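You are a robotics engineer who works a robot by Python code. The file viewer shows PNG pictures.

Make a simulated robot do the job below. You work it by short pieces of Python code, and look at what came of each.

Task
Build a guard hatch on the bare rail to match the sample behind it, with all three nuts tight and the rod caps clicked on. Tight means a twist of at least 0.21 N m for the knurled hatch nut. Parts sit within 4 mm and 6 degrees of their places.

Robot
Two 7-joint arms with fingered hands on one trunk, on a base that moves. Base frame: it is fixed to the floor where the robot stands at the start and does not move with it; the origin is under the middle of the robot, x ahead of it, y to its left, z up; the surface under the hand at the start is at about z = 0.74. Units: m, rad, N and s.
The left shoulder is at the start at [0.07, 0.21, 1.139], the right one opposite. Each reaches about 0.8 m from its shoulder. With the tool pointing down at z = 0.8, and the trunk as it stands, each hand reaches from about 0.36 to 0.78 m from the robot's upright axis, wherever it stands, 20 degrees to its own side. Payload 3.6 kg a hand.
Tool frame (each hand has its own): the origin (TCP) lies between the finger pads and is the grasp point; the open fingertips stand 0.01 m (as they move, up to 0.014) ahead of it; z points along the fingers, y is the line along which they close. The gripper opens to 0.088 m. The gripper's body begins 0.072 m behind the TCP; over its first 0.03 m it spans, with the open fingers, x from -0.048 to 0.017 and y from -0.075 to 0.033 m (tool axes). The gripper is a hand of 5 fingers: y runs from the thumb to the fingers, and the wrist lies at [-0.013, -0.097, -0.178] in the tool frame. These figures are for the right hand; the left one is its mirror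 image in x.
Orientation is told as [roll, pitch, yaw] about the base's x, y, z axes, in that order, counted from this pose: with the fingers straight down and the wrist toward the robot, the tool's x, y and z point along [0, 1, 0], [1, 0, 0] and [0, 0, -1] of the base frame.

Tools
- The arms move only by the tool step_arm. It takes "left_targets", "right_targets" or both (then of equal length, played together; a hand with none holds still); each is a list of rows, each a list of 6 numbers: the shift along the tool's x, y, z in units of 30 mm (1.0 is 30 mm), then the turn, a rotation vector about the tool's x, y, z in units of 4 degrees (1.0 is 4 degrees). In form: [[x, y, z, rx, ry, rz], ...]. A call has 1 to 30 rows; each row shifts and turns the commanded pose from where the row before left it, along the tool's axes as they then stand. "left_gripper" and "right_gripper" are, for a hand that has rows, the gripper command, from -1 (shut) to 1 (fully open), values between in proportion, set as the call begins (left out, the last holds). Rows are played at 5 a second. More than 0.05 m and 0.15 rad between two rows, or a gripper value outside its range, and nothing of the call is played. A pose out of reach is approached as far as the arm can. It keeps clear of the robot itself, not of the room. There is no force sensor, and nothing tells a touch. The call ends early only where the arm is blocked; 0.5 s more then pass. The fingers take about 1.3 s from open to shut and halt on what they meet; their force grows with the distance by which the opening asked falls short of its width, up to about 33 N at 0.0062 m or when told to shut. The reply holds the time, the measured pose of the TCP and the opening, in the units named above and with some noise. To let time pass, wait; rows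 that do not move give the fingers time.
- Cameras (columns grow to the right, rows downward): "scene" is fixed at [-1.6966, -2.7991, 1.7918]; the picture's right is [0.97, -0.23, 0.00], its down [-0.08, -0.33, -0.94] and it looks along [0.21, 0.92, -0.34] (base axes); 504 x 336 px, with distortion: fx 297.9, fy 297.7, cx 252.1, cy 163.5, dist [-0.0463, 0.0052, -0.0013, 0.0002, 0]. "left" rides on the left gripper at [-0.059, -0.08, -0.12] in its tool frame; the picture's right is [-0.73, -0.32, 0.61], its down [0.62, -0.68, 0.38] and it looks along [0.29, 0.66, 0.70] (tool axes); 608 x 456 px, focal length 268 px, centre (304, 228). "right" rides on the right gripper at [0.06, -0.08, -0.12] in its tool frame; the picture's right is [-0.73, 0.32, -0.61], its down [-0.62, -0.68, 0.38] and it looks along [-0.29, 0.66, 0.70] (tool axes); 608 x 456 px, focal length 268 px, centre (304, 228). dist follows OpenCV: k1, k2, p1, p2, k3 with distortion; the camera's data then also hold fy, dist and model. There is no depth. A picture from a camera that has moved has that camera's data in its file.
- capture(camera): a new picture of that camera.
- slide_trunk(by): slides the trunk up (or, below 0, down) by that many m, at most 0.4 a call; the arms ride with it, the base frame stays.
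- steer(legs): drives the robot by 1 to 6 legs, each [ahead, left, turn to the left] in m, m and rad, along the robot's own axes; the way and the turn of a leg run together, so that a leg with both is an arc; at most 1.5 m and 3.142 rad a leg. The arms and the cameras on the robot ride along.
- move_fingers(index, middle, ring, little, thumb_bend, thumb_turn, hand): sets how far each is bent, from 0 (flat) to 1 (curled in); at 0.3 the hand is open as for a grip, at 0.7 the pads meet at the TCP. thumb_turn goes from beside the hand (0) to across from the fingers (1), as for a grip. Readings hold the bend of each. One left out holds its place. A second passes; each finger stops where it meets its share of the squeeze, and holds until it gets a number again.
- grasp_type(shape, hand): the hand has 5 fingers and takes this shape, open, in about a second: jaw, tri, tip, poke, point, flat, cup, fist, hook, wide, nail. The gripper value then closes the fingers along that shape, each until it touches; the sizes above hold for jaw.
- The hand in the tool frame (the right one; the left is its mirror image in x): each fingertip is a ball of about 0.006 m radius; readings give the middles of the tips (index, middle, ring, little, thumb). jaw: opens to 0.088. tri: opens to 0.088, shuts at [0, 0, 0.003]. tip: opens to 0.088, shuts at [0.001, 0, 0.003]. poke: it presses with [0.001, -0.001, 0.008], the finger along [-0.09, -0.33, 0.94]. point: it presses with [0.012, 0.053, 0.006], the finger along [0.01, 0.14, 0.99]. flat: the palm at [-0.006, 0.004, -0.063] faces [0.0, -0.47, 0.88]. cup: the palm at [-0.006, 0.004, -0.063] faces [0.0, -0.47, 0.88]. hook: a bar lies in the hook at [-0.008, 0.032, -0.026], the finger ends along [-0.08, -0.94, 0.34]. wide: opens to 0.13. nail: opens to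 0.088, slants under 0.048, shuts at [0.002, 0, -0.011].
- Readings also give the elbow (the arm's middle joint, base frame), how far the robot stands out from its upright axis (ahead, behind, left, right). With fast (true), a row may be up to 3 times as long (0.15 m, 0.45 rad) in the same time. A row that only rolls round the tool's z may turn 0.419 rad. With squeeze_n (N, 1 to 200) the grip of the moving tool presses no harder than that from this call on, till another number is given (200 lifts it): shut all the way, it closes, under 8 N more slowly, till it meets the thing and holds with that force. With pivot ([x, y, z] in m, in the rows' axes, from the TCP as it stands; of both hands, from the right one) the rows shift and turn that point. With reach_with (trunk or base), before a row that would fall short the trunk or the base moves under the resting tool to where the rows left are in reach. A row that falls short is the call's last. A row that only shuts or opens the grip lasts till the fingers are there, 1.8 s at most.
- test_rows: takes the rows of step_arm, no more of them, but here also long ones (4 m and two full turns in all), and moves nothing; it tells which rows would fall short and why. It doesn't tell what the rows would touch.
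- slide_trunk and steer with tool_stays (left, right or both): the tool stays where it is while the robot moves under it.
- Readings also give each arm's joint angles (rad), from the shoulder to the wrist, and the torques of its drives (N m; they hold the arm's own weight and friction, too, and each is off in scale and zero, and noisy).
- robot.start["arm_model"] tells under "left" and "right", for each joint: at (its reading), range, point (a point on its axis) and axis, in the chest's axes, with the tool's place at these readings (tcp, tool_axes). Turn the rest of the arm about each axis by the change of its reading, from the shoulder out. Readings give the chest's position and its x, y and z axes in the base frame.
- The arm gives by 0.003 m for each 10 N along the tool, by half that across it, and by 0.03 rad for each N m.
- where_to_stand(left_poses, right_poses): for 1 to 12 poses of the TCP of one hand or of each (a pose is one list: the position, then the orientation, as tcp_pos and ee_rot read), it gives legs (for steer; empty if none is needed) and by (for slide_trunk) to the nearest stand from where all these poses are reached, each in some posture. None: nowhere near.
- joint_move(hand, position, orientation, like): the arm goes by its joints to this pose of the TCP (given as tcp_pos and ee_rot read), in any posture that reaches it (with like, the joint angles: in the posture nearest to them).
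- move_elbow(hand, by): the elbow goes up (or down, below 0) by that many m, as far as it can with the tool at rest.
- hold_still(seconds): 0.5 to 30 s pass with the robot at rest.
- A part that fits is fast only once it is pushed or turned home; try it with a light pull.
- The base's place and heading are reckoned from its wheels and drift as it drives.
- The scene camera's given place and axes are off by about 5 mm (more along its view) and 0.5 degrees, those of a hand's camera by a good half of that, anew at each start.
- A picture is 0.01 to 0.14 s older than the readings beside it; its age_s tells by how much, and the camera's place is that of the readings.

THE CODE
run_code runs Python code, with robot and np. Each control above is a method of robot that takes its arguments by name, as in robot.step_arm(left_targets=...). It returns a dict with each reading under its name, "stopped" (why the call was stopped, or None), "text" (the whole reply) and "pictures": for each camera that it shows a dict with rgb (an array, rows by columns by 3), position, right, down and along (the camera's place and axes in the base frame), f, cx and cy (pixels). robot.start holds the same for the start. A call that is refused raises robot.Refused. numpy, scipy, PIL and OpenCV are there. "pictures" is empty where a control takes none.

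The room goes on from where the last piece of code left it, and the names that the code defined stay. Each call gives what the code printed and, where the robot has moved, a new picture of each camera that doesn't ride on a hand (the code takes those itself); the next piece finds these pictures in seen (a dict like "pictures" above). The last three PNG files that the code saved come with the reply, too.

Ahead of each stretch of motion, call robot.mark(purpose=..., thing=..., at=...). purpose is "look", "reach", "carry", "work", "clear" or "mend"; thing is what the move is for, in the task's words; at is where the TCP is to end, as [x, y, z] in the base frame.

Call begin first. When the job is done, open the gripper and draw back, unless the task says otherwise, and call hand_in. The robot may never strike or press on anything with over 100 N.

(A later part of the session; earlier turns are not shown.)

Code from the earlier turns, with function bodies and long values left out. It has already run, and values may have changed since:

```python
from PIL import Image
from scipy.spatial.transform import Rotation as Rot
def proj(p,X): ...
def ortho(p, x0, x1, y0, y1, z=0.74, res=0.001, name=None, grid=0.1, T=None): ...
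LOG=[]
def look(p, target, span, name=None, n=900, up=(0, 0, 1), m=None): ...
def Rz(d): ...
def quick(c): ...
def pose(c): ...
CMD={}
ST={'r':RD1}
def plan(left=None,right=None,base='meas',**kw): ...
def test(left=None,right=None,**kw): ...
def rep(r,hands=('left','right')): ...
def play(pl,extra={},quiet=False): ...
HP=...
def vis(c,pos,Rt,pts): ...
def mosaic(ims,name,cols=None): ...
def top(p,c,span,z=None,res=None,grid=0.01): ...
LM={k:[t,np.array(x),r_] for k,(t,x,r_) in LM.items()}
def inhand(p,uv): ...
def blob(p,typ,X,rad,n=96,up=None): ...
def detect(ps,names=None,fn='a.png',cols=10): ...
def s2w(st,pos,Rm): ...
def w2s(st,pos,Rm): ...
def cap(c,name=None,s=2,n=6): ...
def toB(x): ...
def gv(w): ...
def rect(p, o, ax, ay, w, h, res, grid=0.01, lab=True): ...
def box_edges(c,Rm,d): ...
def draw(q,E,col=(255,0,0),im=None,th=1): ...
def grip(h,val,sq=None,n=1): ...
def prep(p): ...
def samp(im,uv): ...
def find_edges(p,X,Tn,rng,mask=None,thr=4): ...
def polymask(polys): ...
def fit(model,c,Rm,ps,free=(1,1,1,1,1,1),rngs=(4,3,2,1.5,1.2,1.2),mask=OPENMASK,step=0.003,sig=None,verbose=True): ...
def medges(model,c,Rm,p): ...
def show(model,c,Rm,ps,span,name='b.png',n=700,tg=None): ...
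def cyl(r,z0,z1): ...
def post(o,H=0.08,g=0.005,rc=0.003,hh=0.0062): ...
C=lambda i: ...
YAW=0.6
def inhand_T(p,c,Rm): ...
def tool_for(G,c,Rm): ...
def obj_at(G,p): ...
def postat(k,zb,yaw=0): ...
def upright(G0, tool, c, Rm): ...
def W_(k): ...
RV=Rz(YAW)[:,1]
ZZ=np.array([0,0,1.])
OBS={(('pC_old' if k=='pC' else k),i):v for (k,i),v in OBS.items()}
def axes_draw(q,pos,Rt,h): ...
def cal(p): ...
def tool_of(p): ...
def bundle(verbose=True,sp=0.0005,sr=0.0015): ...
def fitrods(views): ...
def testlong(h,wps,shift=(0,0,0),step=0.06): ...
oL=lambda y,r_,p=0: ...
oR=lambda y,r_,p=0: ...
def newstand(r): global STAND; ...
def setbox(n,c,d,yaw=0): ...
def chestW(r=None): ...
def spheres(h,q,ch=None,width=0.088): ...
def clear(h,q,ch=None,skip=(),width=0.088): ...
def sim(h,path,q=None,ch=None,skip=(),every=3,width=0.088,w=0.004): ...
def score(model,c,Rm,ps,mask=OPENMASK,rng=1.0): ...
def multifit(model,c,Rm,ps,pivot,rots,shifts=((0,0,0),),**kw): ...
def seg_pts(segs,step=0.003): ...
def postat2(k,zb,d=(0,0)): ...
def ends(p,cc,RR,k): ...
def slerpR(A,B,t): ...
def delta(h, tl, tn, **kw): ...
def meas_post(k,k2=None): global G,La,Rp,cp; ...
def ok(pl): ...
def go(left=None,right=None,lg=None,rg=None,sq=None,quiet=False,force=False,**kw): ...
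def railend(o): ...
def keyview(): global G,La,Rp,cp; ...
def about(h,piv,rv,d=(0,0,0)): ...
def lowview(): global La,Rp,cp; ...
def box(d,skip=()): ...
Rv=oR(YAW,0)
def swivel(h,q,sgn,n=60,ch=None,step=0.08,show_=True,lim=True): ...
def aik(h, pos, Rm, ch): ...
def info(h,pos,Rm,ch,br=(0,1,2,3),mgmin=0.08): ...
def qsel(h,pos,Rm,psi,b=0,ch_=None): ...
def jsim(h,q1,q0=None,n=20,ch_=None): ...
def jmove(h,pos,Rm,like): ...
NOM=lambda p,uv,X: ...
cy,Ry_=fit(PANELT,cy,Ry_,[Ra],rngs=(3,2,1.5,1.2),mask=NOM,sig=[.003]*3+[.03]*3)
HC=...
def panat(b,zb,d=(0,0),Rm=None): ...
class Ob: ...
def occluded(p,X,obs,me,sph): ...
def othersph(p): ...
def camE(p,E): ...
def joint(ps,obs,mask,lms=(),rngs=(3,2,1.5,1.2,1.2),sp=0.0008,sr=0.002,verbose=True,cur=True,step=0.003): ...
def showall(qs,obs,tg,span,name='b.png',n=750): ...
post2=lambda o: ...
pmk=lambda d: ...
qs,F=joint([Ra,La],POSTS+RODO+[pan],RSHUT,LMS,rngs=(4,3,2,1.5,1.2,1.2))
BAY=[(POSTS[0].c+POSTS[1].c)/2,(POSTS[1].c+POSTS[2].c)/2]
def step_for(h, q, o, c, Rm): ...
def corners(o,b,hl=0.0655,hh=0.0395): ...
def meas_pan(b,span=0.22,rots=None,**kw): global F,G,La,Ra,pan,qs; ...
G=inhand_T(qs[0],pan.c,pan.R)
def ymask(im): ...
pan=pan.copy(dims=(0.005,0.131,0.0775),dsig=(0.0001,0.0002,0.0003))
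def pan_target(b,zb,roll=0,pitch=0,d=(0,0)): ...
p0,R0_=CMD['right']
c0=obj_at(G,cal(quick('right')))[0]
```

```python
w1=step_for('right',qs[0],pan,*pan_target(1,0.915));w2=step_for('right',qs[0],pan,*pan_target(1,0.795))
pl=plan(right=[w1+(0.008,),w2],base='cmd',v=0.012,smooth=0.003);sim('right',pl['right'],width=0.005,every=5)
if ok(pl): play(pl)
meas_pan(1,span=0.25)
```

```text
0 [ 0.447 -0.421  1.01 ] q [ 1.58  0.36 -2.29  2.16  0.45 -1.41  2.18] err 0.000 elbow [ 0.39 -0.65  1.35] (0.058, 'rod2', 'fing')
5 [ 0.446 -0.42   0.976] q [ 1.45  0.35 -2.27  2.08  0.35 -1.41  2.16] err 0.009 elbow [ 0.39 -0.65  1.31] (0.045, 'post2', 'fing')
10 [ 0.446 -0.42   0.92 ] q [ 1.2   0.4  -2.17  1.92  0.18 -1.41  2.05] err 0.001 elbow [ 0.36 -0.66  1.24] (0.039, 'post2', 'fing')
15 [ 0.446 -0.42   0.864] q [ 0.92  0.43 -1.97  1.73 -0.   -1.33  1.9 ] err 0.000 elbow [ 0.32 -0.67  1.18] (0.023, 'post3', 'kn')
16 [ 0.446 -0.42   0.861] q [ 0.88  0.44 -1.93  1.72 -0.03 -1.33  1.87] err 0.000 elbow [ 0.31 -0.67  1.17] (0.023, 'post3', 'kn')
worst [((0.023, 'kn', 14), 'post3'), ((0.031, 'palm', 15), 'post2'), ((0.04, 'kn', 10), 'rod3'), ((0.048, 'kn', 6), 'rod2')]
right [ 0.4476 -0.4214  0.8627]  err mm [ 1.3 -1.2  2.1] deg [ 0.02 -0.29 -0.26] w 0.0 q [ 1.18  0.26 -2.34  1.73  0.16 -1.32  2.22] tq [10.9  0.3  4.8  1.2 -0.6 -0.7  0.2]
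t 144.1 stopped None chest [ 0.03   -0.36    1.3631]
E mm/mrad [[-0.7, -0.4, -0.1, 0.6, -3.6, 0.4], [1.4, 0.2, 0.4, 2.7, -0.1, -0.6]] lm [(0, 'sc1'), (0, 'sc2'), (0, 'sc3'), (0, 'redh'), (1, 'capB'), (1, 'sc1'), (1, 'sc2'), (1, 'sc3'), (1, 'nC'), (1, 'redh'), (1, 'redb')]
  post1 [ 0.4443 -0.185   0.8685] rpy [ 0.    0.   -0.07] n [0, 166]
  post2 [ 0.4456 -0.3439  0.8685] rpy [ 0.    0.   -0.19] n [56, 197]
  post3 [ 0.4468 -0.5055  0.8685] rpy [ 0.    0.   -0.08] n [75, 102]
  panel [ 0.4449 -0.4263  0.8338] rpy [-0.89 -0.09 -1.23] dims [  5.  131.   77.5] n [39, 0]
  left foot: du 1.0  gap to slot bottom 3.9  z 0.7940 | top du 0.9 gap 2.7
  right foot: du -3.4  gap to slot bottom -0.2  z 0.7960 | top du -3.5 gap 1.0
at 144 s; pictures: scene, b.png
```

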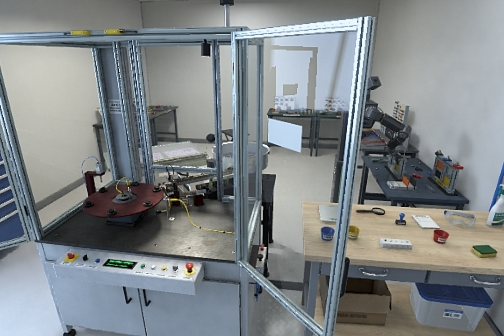

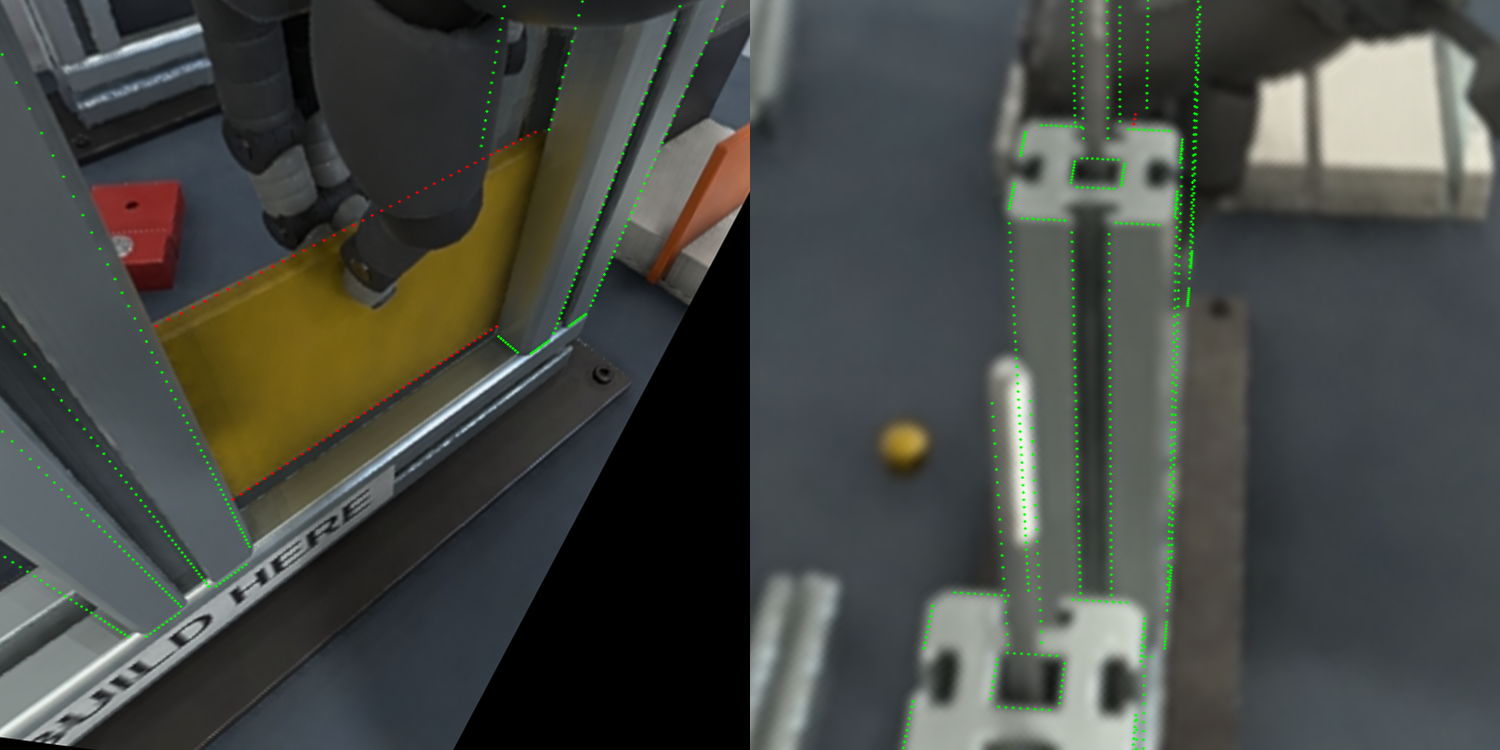

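```python
p0,R0_=CMD['right']
go(right=[(p0+[-0.0005,0.0005,-0.0135],R0_)],base='cmd',v=0.003,ease=False)
Ra=cap('right');c,Rm=obj_at(G,Ra);print('pred',c)
def bayview(p,b,u=-0.0025,name='a.png',z=(0.77,0.98)):
    im=rect(p,(BAY[b][0]+u,BAY[b][1],0),-RV,ZZ,(-0.09,0.09),z,0.00022);Image.fromarray(im).save(name)
bayview(Ra,1,z=(0.77,0.89));Image.fromarray(look(Ra,c-[0,0,0.02],0.22,n=800)['rgb']).save('b.png')
```

```text
right [ 0.4471 -0.4201  0.8507]  err mm [ 1.4 -0.3  3.5] deg [ 0.01 -0.38 -0.1 ] w 0.0 q [ 1.1   0.29 -2.26  1.69  0.11 -1.31  2.16] tq [ 8.2  0.6  3.4  1.2 -0.   0.1  0.2]
t 145.4 stopped None chest [ 0.0292 -0.3595  1.363 ]
pred [ 0.4447 -0.4262  0.8223]
at 145 s; pictures: scene, a.png, b.png
```

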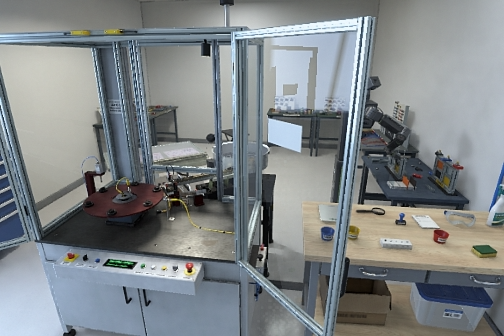

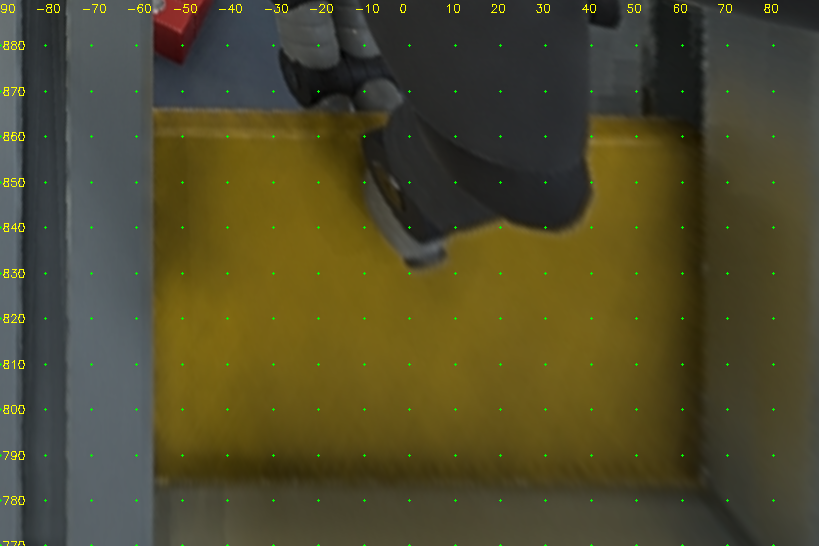

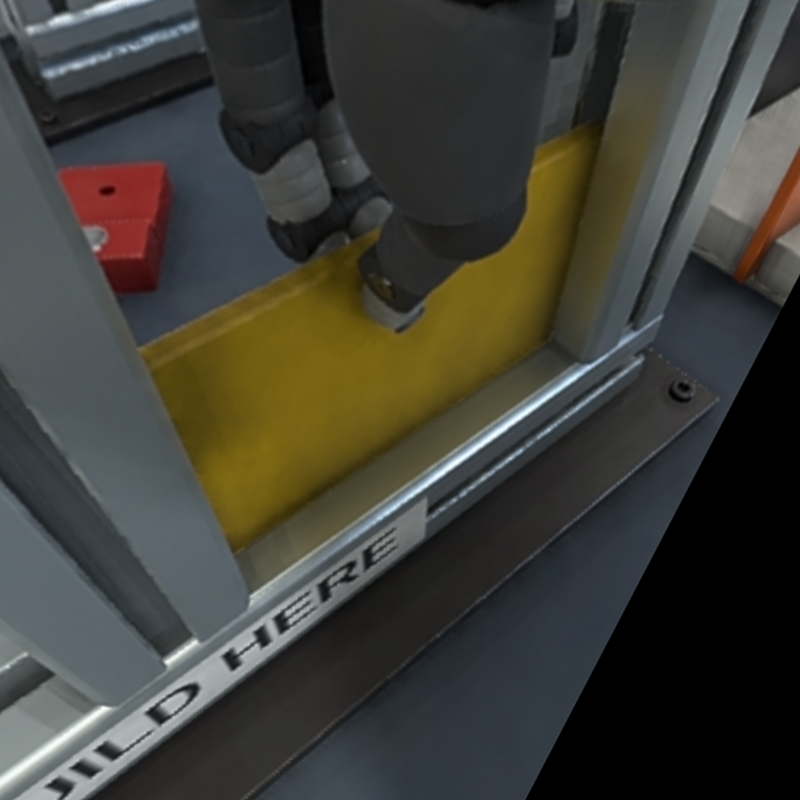

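```python
robot.mark(purpose='clear',thing='yellow panel',at=toB((0.46,-0.42,1.05)))
grip('right',gv(0.032))
setbox('pan_y',(BAY[1][0],BAY[1][1],0.821),(0.005,0.131,0.078))
p0,R0_=pose('right')
wp=[(p0+[0,0,0.03],R0_,0.015),(p0+[0,0,0.13],R0_),((0.505,-0.43,1.03),Rv),((0.52,-0.52,1.05),Rv),((0.51,-0.63,1.02),Rv),((0.494,-0.672,0.93),Rv),((0.494,-0.672,0.865),Rv)]
pl=plan(right=wp,v=0.035,smooth=0.02);sim('right',pl['right'],width=0.032,every=0)
robot.mark(purpose='reach',thing='black panel',at=toB((0.494,-0.672,0.815)))
if ok(pl): play(pl)
Ra=cap('right','right.png')
PANELT=box((0.005,0.131,0.078),('bottom','inner'))
cy,Ry_=multifit(PANELT,np.array([0.494,-0.675,0.7875]),Rz(0.5),[Ra],cy,[(0,0,0)],shifts=[(a,0,0) for a in(-0.003,0,0.003)],free=(1,1,0,0,0,1),rngs=(3,2,1.5,1.2),mask=polymask({'right':[HC,HP]}))
show(PANELT,cy,Ry_,[Ra],0.22,n=900)
```

```text
right [ 0.4475 -0.4201  0.8488]  err mm [ 1.7 -0.3  1.7] deg [ 0.1  -0.35 -0.15] w 0.033 q [ 1.09  0.29 -2.26  1.68  0.11 -1.31  2.16] tq [11.2  0.2  4.6  1.9 -0.5 -0.6  0.2]
t 146.9 stopped None chest [ 0.0292 -0.3598  1.3622]
[[0.0074, 0.0228, 0.0029], [-0.0066, 0.0217, 0.0036], [-0.021, -0.0057, -0.0468], [-0.031, -0.007, -0.0529], [0.0003, -0.0233, 0.0017]] [0.56, 0.56, 0.96, 0.96, 0.54, 1.0]
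worst [((0.008, 'thumb', 0), 'pan_y'), ((0.023, 'kn', 0), 'post3'), ((0.024, 'fing', 5), 'post2'), ((0.029, 'thumb', 20), 'rack')]
right [ 0.4914 -0.6723  0.866 ]  err mm [-2.6 -0.3  1. ] deg [-0.32  0.13 -0.13] w 0.0333 q [ 1.1   1.01 -2.05  1.65  0.07 -0.57  1.75] tq [ 9.9  3.6  4.7  1.1 -0.3 -0.4  0.2]
t 152.2 stopped None chest [ 0.0293 -0.3619  1.3601]
score 23.8 [ 0.4948 -0.675   0.7875] [0.   0.   0.42]
score 23.8 [ 0.4948 -0.675   0.7875] [0.   0.   0.42]
score 20.0 [ 0.4912 -0.6754  0.7875] [0.   0.   0.36]
at 152 s; pictures: scene, right.png, b.png
```

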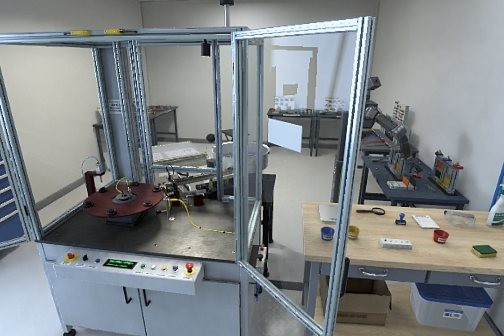

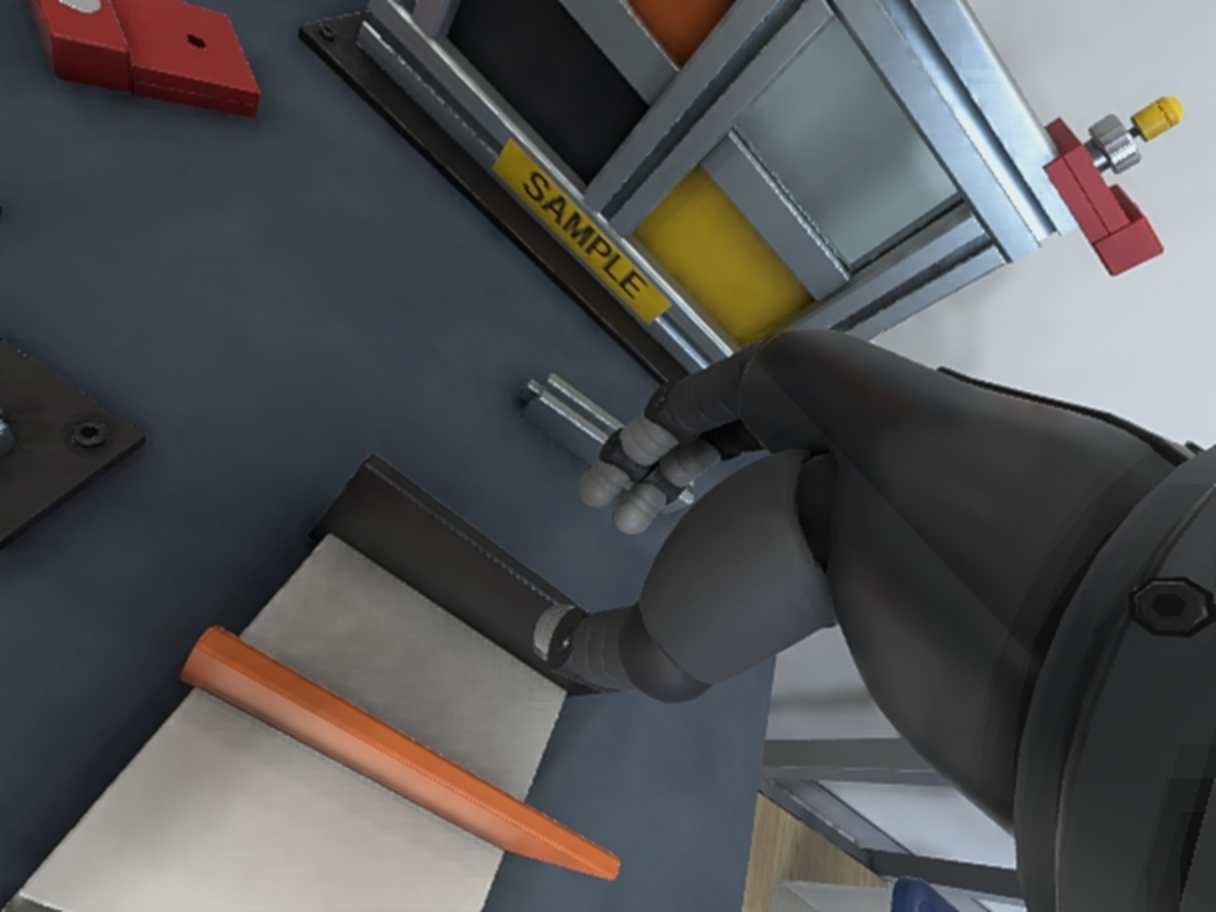

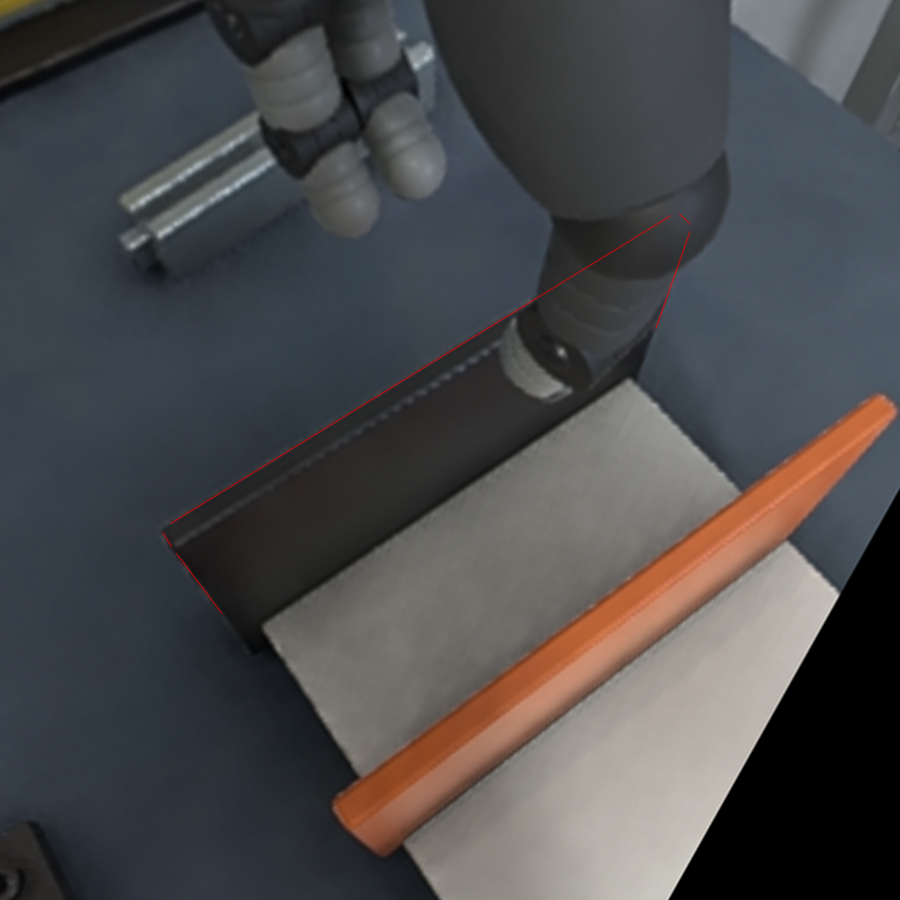

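```python
go(right=[((cy[0]+0.0005,cy[1]+0.003,0.8145),Rv)],v=0.014)
grip('right',-1)
p0,R0_=pose('right');Ra=cap('right');G=inhand_T(Ra,np.array([p0[0]-0.0007,cy[1],0.7875]),Rz(0.5))
hov=tool_for(G,np.array([BAY[0][0],BAY[0][1],0.964+0.039]),Rz(YAW));Rp4=oR(YAW,0,3)
wp=[(p0+[0,0,0.035],R0_,0.01),(p0+[0,0,0.09],R0_),((0.505,-0.65,1.03),Rv),((0.515,-0.56,1.05),Rv),((0.51,hov[0][1]-0.005,1.05),Rv),((0.475,hov[0][1],1.043),Rv,0.02),hov+(0.015,)]
robot.mark(purpose='carry',thing='black panel',at=toB(hov[0]-[0,0,0.182]))
go(right=wp,v=0.035,smooth=0.015)
pan=pan.copy(dims=(0.005,0.131,0.078),dsig=(0.0001,0.0002,0.0005))
meas_pan(0,rots=[(0,b_,y_) for b_ in(-3,0,3,6) for y_ in(-3,0,3)])
```

```text
right [ 0.4973 -0.6717  0.8139]  err mm [ 2.   0.3 -0.6] deg [ 0.13  0.01 -0.01] w 0.0333 q [ 0.95  0.89 -1.98  1.42 -0.07 -0.49  1.88] tq [ 9.3  4.4  4.7  0.4 -0.4 -0.5  0.3]
t 153.8 stopped None chest [ 0.0301 -0.3618  1.3631]
right [ 0.4977 -0.6718  0.8137]  err mm [ 2.4  0.3 -0.8] deg [ 0.14 -0.13 -0.04] w 0.0003 q [ 0.94  0.89 -1.98  1.42 -0.07 -0.49  1.88] tq [ 8.3  5.4  3.9  1.2 -0.2 -0.3  0.3]
t 156.0 stopped None chest [ 0.0304 -0.3619  1.3631]
[[0.0074, 0.0034, 0.0036], [-0.0068, 0.0036, 0.0029], [-0.0218, -0.0054, -0.0517], [-0.0296, -0.0062, -0.0557], [-0.0002, -0.0098, 0.0013]] [0.7, 0.71, 0.99, 1.0, 0.66, 1.0]
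right [ 0.4438 -0.2618  1.0286]  err mm [-1.8 -0.1 -0.6] deg [-0.11  0.44  0.32] w 0.0003 q [ 1.5  -0.03 -2.03  1.81  0.76 -1.4   2.07] tq [12.   0.4  6.2  0.6 -0.7 -0.6  0.3]
t 162.3 stopped None chest [ 0.0303 -0.3582  1.3688]
score 63.7 [ 0.4383 -0.2656  1.0008] [-0.39  5.87  0.64]
score 63.6 [ 0.4383 -0.2656  1.0008] [-0.39  5.87  0.64]
score 63.6 [ 0.4383 -0.2656  1.0008] [-0.39  5.87  0.64]
E mm/mrad [[-0.2, -1.4, 0.0, -0.1, 0.6, -0.5], [-0.3, 0.7, 0.0, -1.7, -1.2, -1.6]] lm [(0, 'nA'), (0, 'nB'), (0, 'blueh'), (1, 'capB'), (1, 'sc1'), (1, 'sc2'), (1, 'sc3'), (1, 'nC'), (1, 'redh'), (1, 'redb')]
  post1 [ 0.4442 -0.1857  0.8685] rpy [0.   0.   0.73] n [190, 144]
  post2 [ 0.4463 -0.345   0.8685] rpy [0.  0.  1.9] n [169, 90]
  post3 [ 0.4468 -0.5048  0.8685] rpy [ 0.    0.   -0.57] n [196, 88]
  panel [ 0.4391 -0.2647  1.0014] rpy [-0.4   5.87  0.69] dims [  5.  131.   77.9] n [79, 71]
  left foot: du -10.2  gap to slot bottom 1.7  z 0.9622 | top du -2.3 gap 1.1
  right foot: du -9.4  gap to slot bottom 1.5  z 0.9631 | top du -1.4 gap 2.1
at 162 s; pictures: scene, b.png
```

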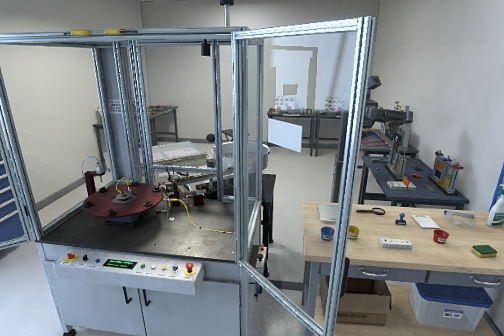

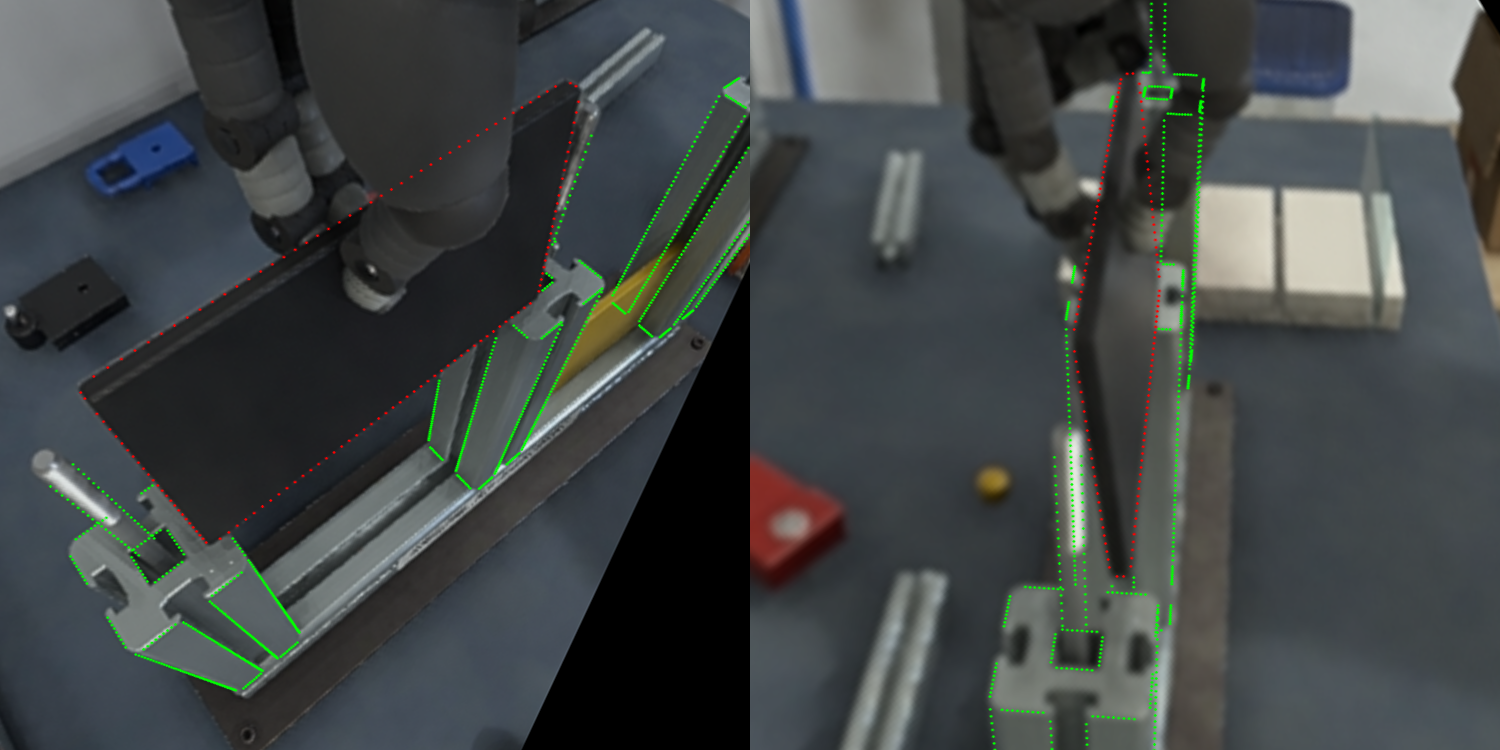

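```python
go(right=[step_for('right',qs[0],pan,*pan_target(0,0.9555,0.3,0.5))],base='cmd',v=0.005,w=0.03)
meas_pan(0)
```

```text
right [ 0.4476 -0.2627  1.0228]  err mm [-1.6 -0.3  0.1] deg [-0.2   0.32  0.27] w 0.0003 q [ 1.52 -0.07 -2.12  1.82  0.67 -1.41  2.18] tq [12.8  0.6  6.2  0.6 -0.6 -0.6  0.2]
t 163.9 stopped None chest [ 0.0312 -0.3602  1.3723]
E mm/mrad [[-1.0, -0.9, -0.4, 0.2, 1.2, -2.2], [-0.3, 1.2, -0.3, -0.1, -1.1, 1.1]] lm [(0, 'capA'), (0, 'nA'), (0, 'nB'), (0, 'blueh'), (1, 'capB'), (1, 'sc1'), (1, 'sc2'), (1, 'sc3'), (1, 'nC'), (1, 'redh'), (1, 'redb')]
  post1 [ 0.4442 -0.1851  0.8685] rpy [0.   0.   0.41] n [194, 159]
  post2 [ 0.4454 -0.345   0.8685] rpy [0.   0.   0.93] n [193, 108]
  post3 [ 0.4463 -0.5053  0.8685] rpy [0.   0.   0.44] n [127, 67]
  panel [ 0.4449 -0.2651  0.9943] rpy [0.06 0.75 0.46] dims [  5.  131.1  78. ] n [81, 64]
  left foot: du -0.6  gap to slot bottom 1.7  z 0.9554 | top du 0.4 gap 1.8
  right foot: du -0.4  gap to slot bottom 1.4  z 0.9553 | top du 0.6 gap 1.3
at 164 s; pictures: scene, b.png
```

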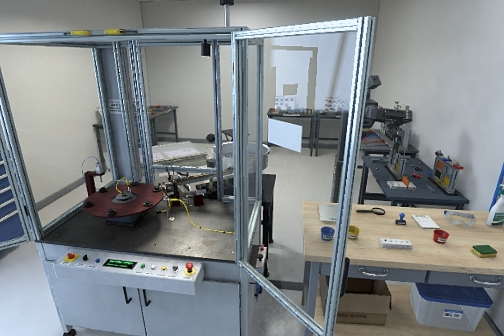

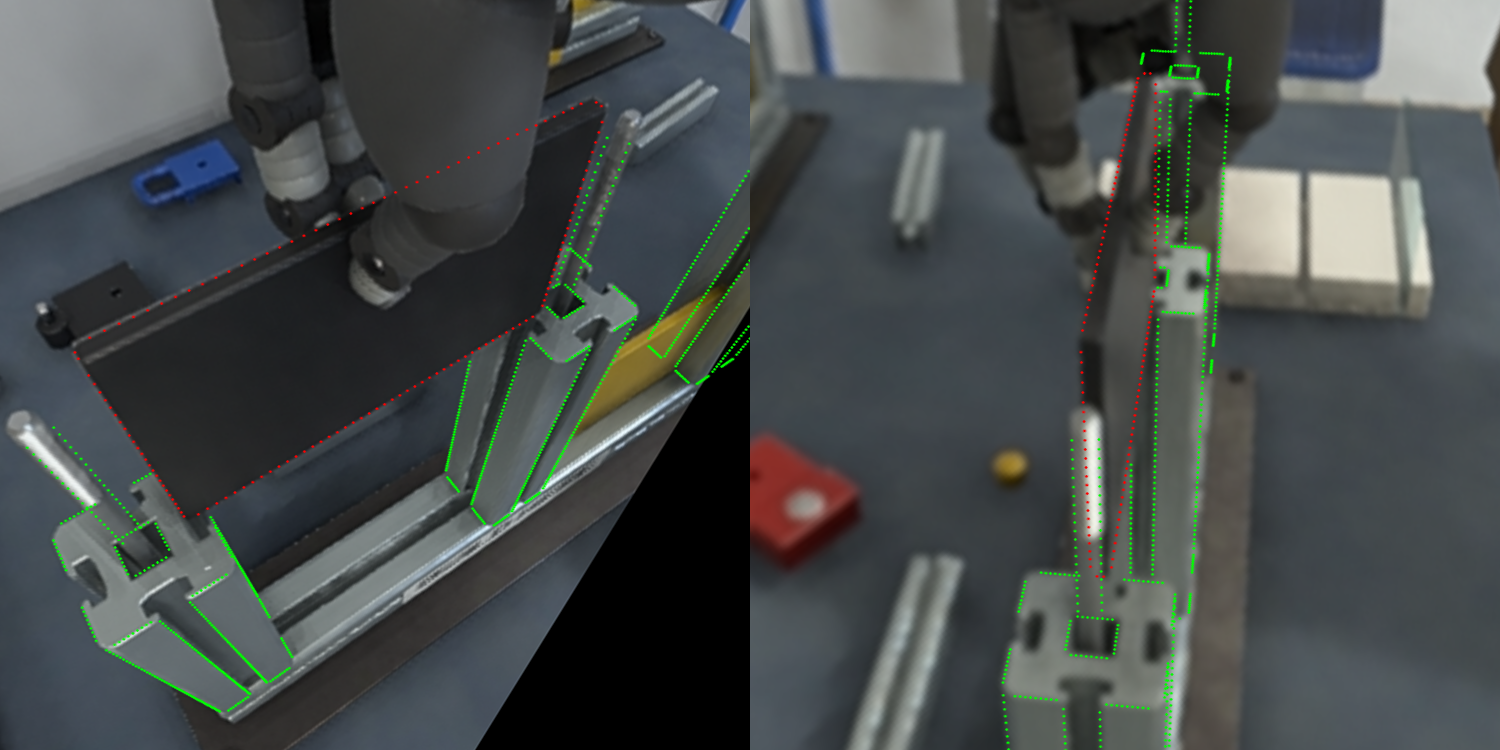

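```python
p0,R0_=CMD['right']
go(right=[(p0+[0.0005,0.0001,-0.0125],R0_)],base='cmd',v=0.003,ease=False)
c0=obj_at(G,cal(quick('right')))[0];print('pred',c0)
meas_pan(0)
zb=(pan.c-pan.R[:,2]*0.039)[2]
if zb<0.9455 and abs(pan.c[2]-c0[2])<0.002:
    w1=step_for('right',qs[0],pan,*pan_target(0,0.915));w2=step_for('right',qs[0],pan,*pan_target(0,0.794));w3=step_for('right',qs[0],pan,*pan_target(0,0.7825))
    pl=plan(right=[w1+(0.008,),w2,w3+(0.003,)],base='cmd',v=0.012,smooth=0.002);sim('right',pl['right'],width=0.005,every=0)
    if ok(pl): play(pl)
    Ra=cap('right');c,Rm=obj_at(G,Ra);print('pred',c);bayview(Ra,0,z=(0.77,0.89));Image.fromarray(look(Ra,c-[0,0,0.02],0.22,n=800)['rgb']).save('b.png')
```

```text
right [ 0.4493 -0.2636  1.0098]  err mm [-0.4 -1.3 -0.4] deg [0.02 0.16 0.25] w 0.0003 q [ 1.47 -0.07 -2.12  1.79  0.63 -1.41  2.18] tq [11.7  0.4  5.6  0.6 -0.7 -0.6  0.2]
t 165.5 stopped None chest [ 0.0312 -0.3602  1.3728]
pred [ 0.4466 -0.2671  0.9812]
E mm/mrad [[-0.8, -1.9, -0.0, -0.4, -0.2, -1.3], [-0.3, 0.7, -0.1, -0.9, -2.3, -1.2]] lm [(0, 'nA'), (0, 'nB'), (0, 'blueh'), (1, 'capB'), (1, 'sc1'), (1, 'sc2'), (1, 'sc3'), (1, 'nC'), (1, 'redh'), (1, 'redb')]
  post1 [ 0.4445 -0.1855  0.8685] rpy [0.   0.   0.68] n [194, 137]
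  post2 [ 0.4464 -0.3448  0.8685] rpy [0.   0.   1.43] n [200, 106]
  post3 [ 0.4472 -0.5049  0.8685] rpy [0.   0.   0.04] n [113, 97]
  panel [ 0.4467 -0.2654  0.9822] rpy [0.33 0.98 0.69] dims [  5. 131.  78.] n [78, 55]
  left foot: du 0.7  gap to slot bottom 1.9  z 0.9436 | top du 2.1 gap 2.3
  right foot: du 1.4  gap to slot bottom 1.3  z 0.9428 | top du 2.8 gap 0.8
worst [((0.015, 'kn', 13), 'post2'), ((0.032, 'kn', 7), 'rod2'), ((0.038, 'palm', 14), 'post1'), ((0.055, 'thumb', 19), 'rail')]
right [ 0.446  -0.2621  0.8504]  err mm [-1.4 -0.5  0.8] deg [0.21 0.28 0.26] w 0.0003 q [ 0.84 -0.02 -1.94  1.3   0.08 -1.27  1.91] tq [ 8.9 -3.1  4.7  2.7 -0.5 -0.4  0.2]
t 169.8 stopped None chest [ 0.031  -0.3575  1.3697]
pred [ 0.4429 -0.2657  0.8223]
at 170 s; pictures: scene, a.png, b.png
```

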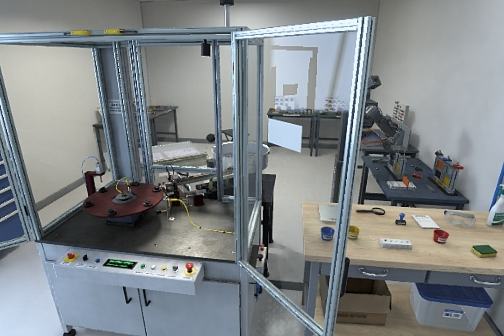

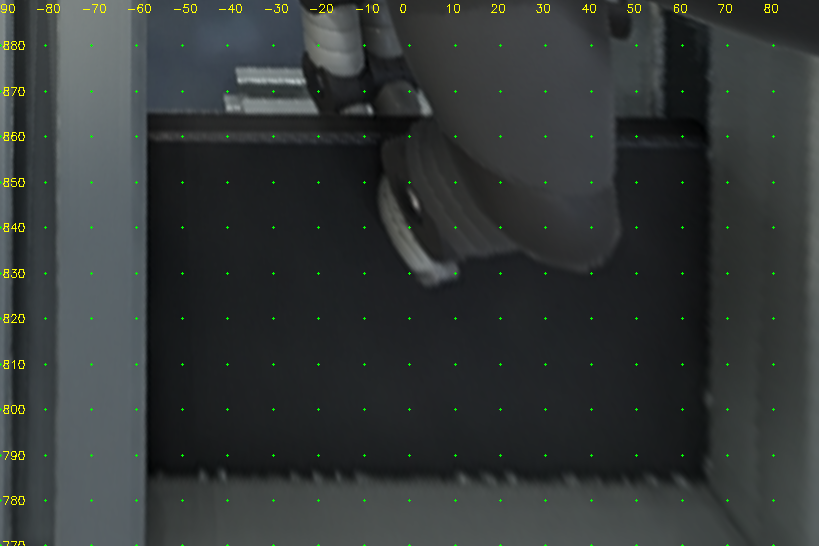

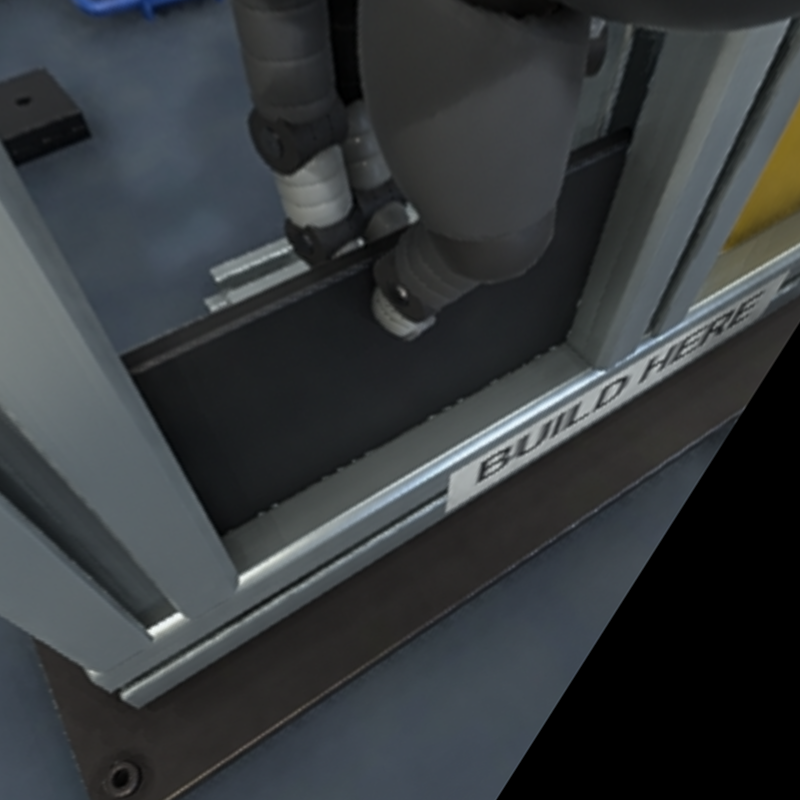

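```python
robot.mark(purpose='clear',thing='black panel',at=toB((0.46,-0.265,1.03)))
grip('right',gv(0.045))
setbox('pan_k',(BAY[0][0],BAY[0][1],0.821),(0.005,0.131,0.078))
p0,R0_=pose('right')
go(right=[(p0+[0,0,0.03],R0_,0.015),(p0+[0,0,0.12],R0_),((0.49,-0.27,1.04),oR(YAW,0,5))],v=0.03,smooth=0.015)
Ra=cap('right','right.png');La=cap('left')
for i,p in enumerate(LOG):
    if i>60: print(i,p['cam'],p['position'].round(2),end='; ')
```

```text
right [ 0.4457 -0.2622  0.8505]  err mm [-1.7 -0.5  0.9] deg [0.24 0.25 0.28] w 0.0444 q [ 0.84 -0.02 -1.93  1.3   0.08 -1.27  1.91] tq [10.  -3.3  4.6  2.2 -0.7 -0.4  0.2]
t 171.4 stopped None chest [ 0.0307 -0.3574  1.3697]
[[0.0065, 0.0277, 0.0026], [-0.0061, 0.0282, 0.0032], [-0.0212, -0.0059, -0.0466], [-0.0312, -0.0064, -0.0532], [-0.0001, -0.0292, 0.0017]] [0.5, 0.5, 0.95, 0.97, 0.51, 1.0]
right [ 0.491  -0.2686  1.0401]  err mm [1.  1.4 0.1] deg [-0.12 -0.37 -0.2 ] w 0.0445 q [ 1.53 -0.02 -2.08  1.74  0.7  -1.35  2.06] tq [12.  -0.5  5.7 -0.4 -0.6 -0.4  0.3]
t 173.9 stopped None chest [ 0.0303 -0.3603  1.3744]
61 left [0.41 0.02 1.2 ]; 62 right [ 0.3  -0.61  1.01]; 63 right [ 0.29 -0.61  0.94]; 64 right [ 0.29 -0.61  0.94]; 65 right [ 0.37 -0.36  1.16]; 66 left [0.41 0.02 1.2 ]; 67 right [ 0.36 -0.36  1.14]; 68 left [0.41 0.02 1.2 ]; 69 right [ 0.36 -0.36  1.13]; 70 left [0.41 0.02 1.2 ]; 71 right [ 0.36 -0.36  1.13]; 72 left [0.41 0.02 1.2 ]; 73 right [ 0.36 -0.36  1.12]; 74 left [0.41 0.02 1.2 ]; 75 right [ 0.35 -0.35  0.97]; 76 left [0.41 0.02 1.2 ]; 77 right [ 0.35 -0.35  0.96]; 78 right [ 0.41 -0.61  0.99]; 79 right [ 0.42 -0.61  0.93]; 80 right [ 0.36 -0.2   1.15]; 81 left [0.41 0.02 1.2 ]; 82 right [ 0.36 -0.21  1.14]; 83 left [0.41 0.02 1.2 ]; 84 right [ 0.36 -0.21  1.12]; 85 left [0.41 0.02 1.2 ]; 86 right [ 0.35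 -0.21  0.96]; 87 right [ 0.4  -0.21  1.15]; 88 left [0.41 0.02 1.2 ];
at 174 s; pictures: scene, right.png
```

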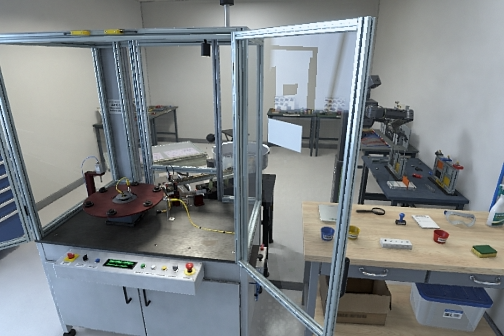

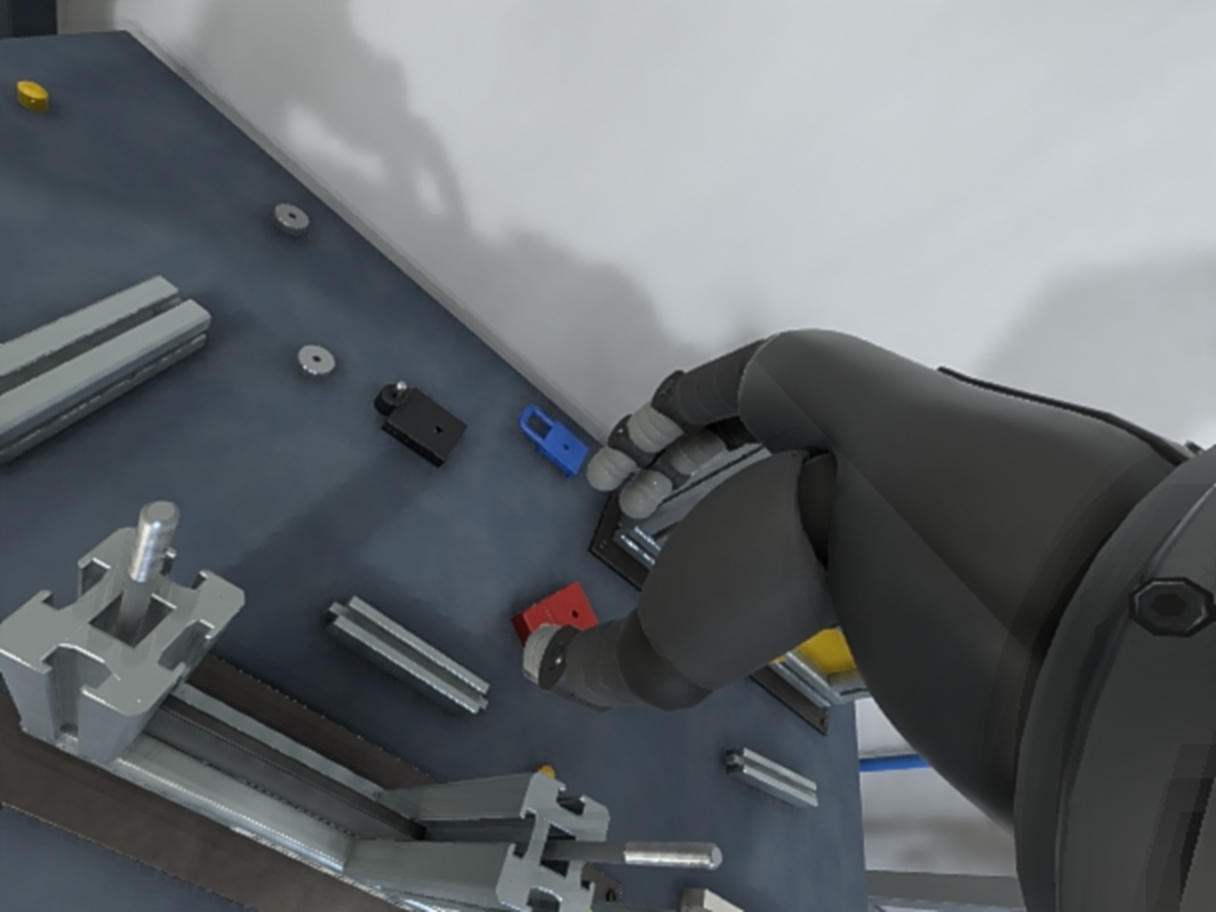

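```python
O=detect([Ra,La,C(80),C(65)],['capA','capB','nA','nB','blueh','redh','sc1'],fn='c.png')
O={k:v for k,v in O.items() if np.abs(proj(C(k[1]),LM[k[0]][1])-v).max()<2.0 and k not in[('capB',87),('redh',80),('redh',65),('sc1',87),('sc1',80),('capB',80),('capB',65)]};print(list(O));OBS.update(O);bundle(1);Ra=cal(Ra);La=cal(La)
mosaic([look(C(8),(0.55,-0.35,0.752),0.08,n=500)['rgb'],look(C(79),(0.64,-0.645,0.752),0.08,n=500)['rgb'],look(C(78),(0.64,-0.645,0.752),0.08,n=500)['rgb'],look(Ra,(0.55,-0.25,0.752),0.08,n=500)['rgb'],look(C(65),(0.55,-0.25,0.752),0.08,n=500)['rgb'],look(C(64),(0.64,-0.645,0.752),0.08,n=500)['rgb']],'a.png',3)
mosaic([ortho(Ra,0.51,0.58,-0.385,-0.22,z=0.7645,res=0.00015,grid=0.01),ortho(C(3),0.61,0.68,-0.785,-0.62,z=0.7645,res=0.00015,grid=0.01)],'b.png',1)
```

```text
[('capB', 88), ('nA', 87), ('nA', 80), ('nB', 87), ('nB', 80), ('nB', 65), ('blueh', 87), ('blueh', 80), ('blueh', 65), ('redh', 87), ('redh', 88), ('sc1', 88), ('sc1', 65)]
left [ 2.6 -2.7 -2.2  0.3  0.1  4.5] +- [0.9 1.  0.8 1.3 1.4 1.1]
right [ 0.6  2.9  3.5  0.9 -4.7 -2.2] +- [0.6 0.9 0.8 1.  1.1 0.9]
stand 0 [-0.4 -4.9  0.  -0.   0.   4.4]
stand 2 [-0.4 -0.3 -0.1  0.   0.2 -1.8]
stand 3 [ 1.3  2.2 -0.1  0.2  0.1 -0.8]
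rms px 0.09902838847591704 E std [0.2 0.2 0.3 1.  0.8 0.8]
bad []
at 174 s; pictures: c.png, a.png, b.png
```

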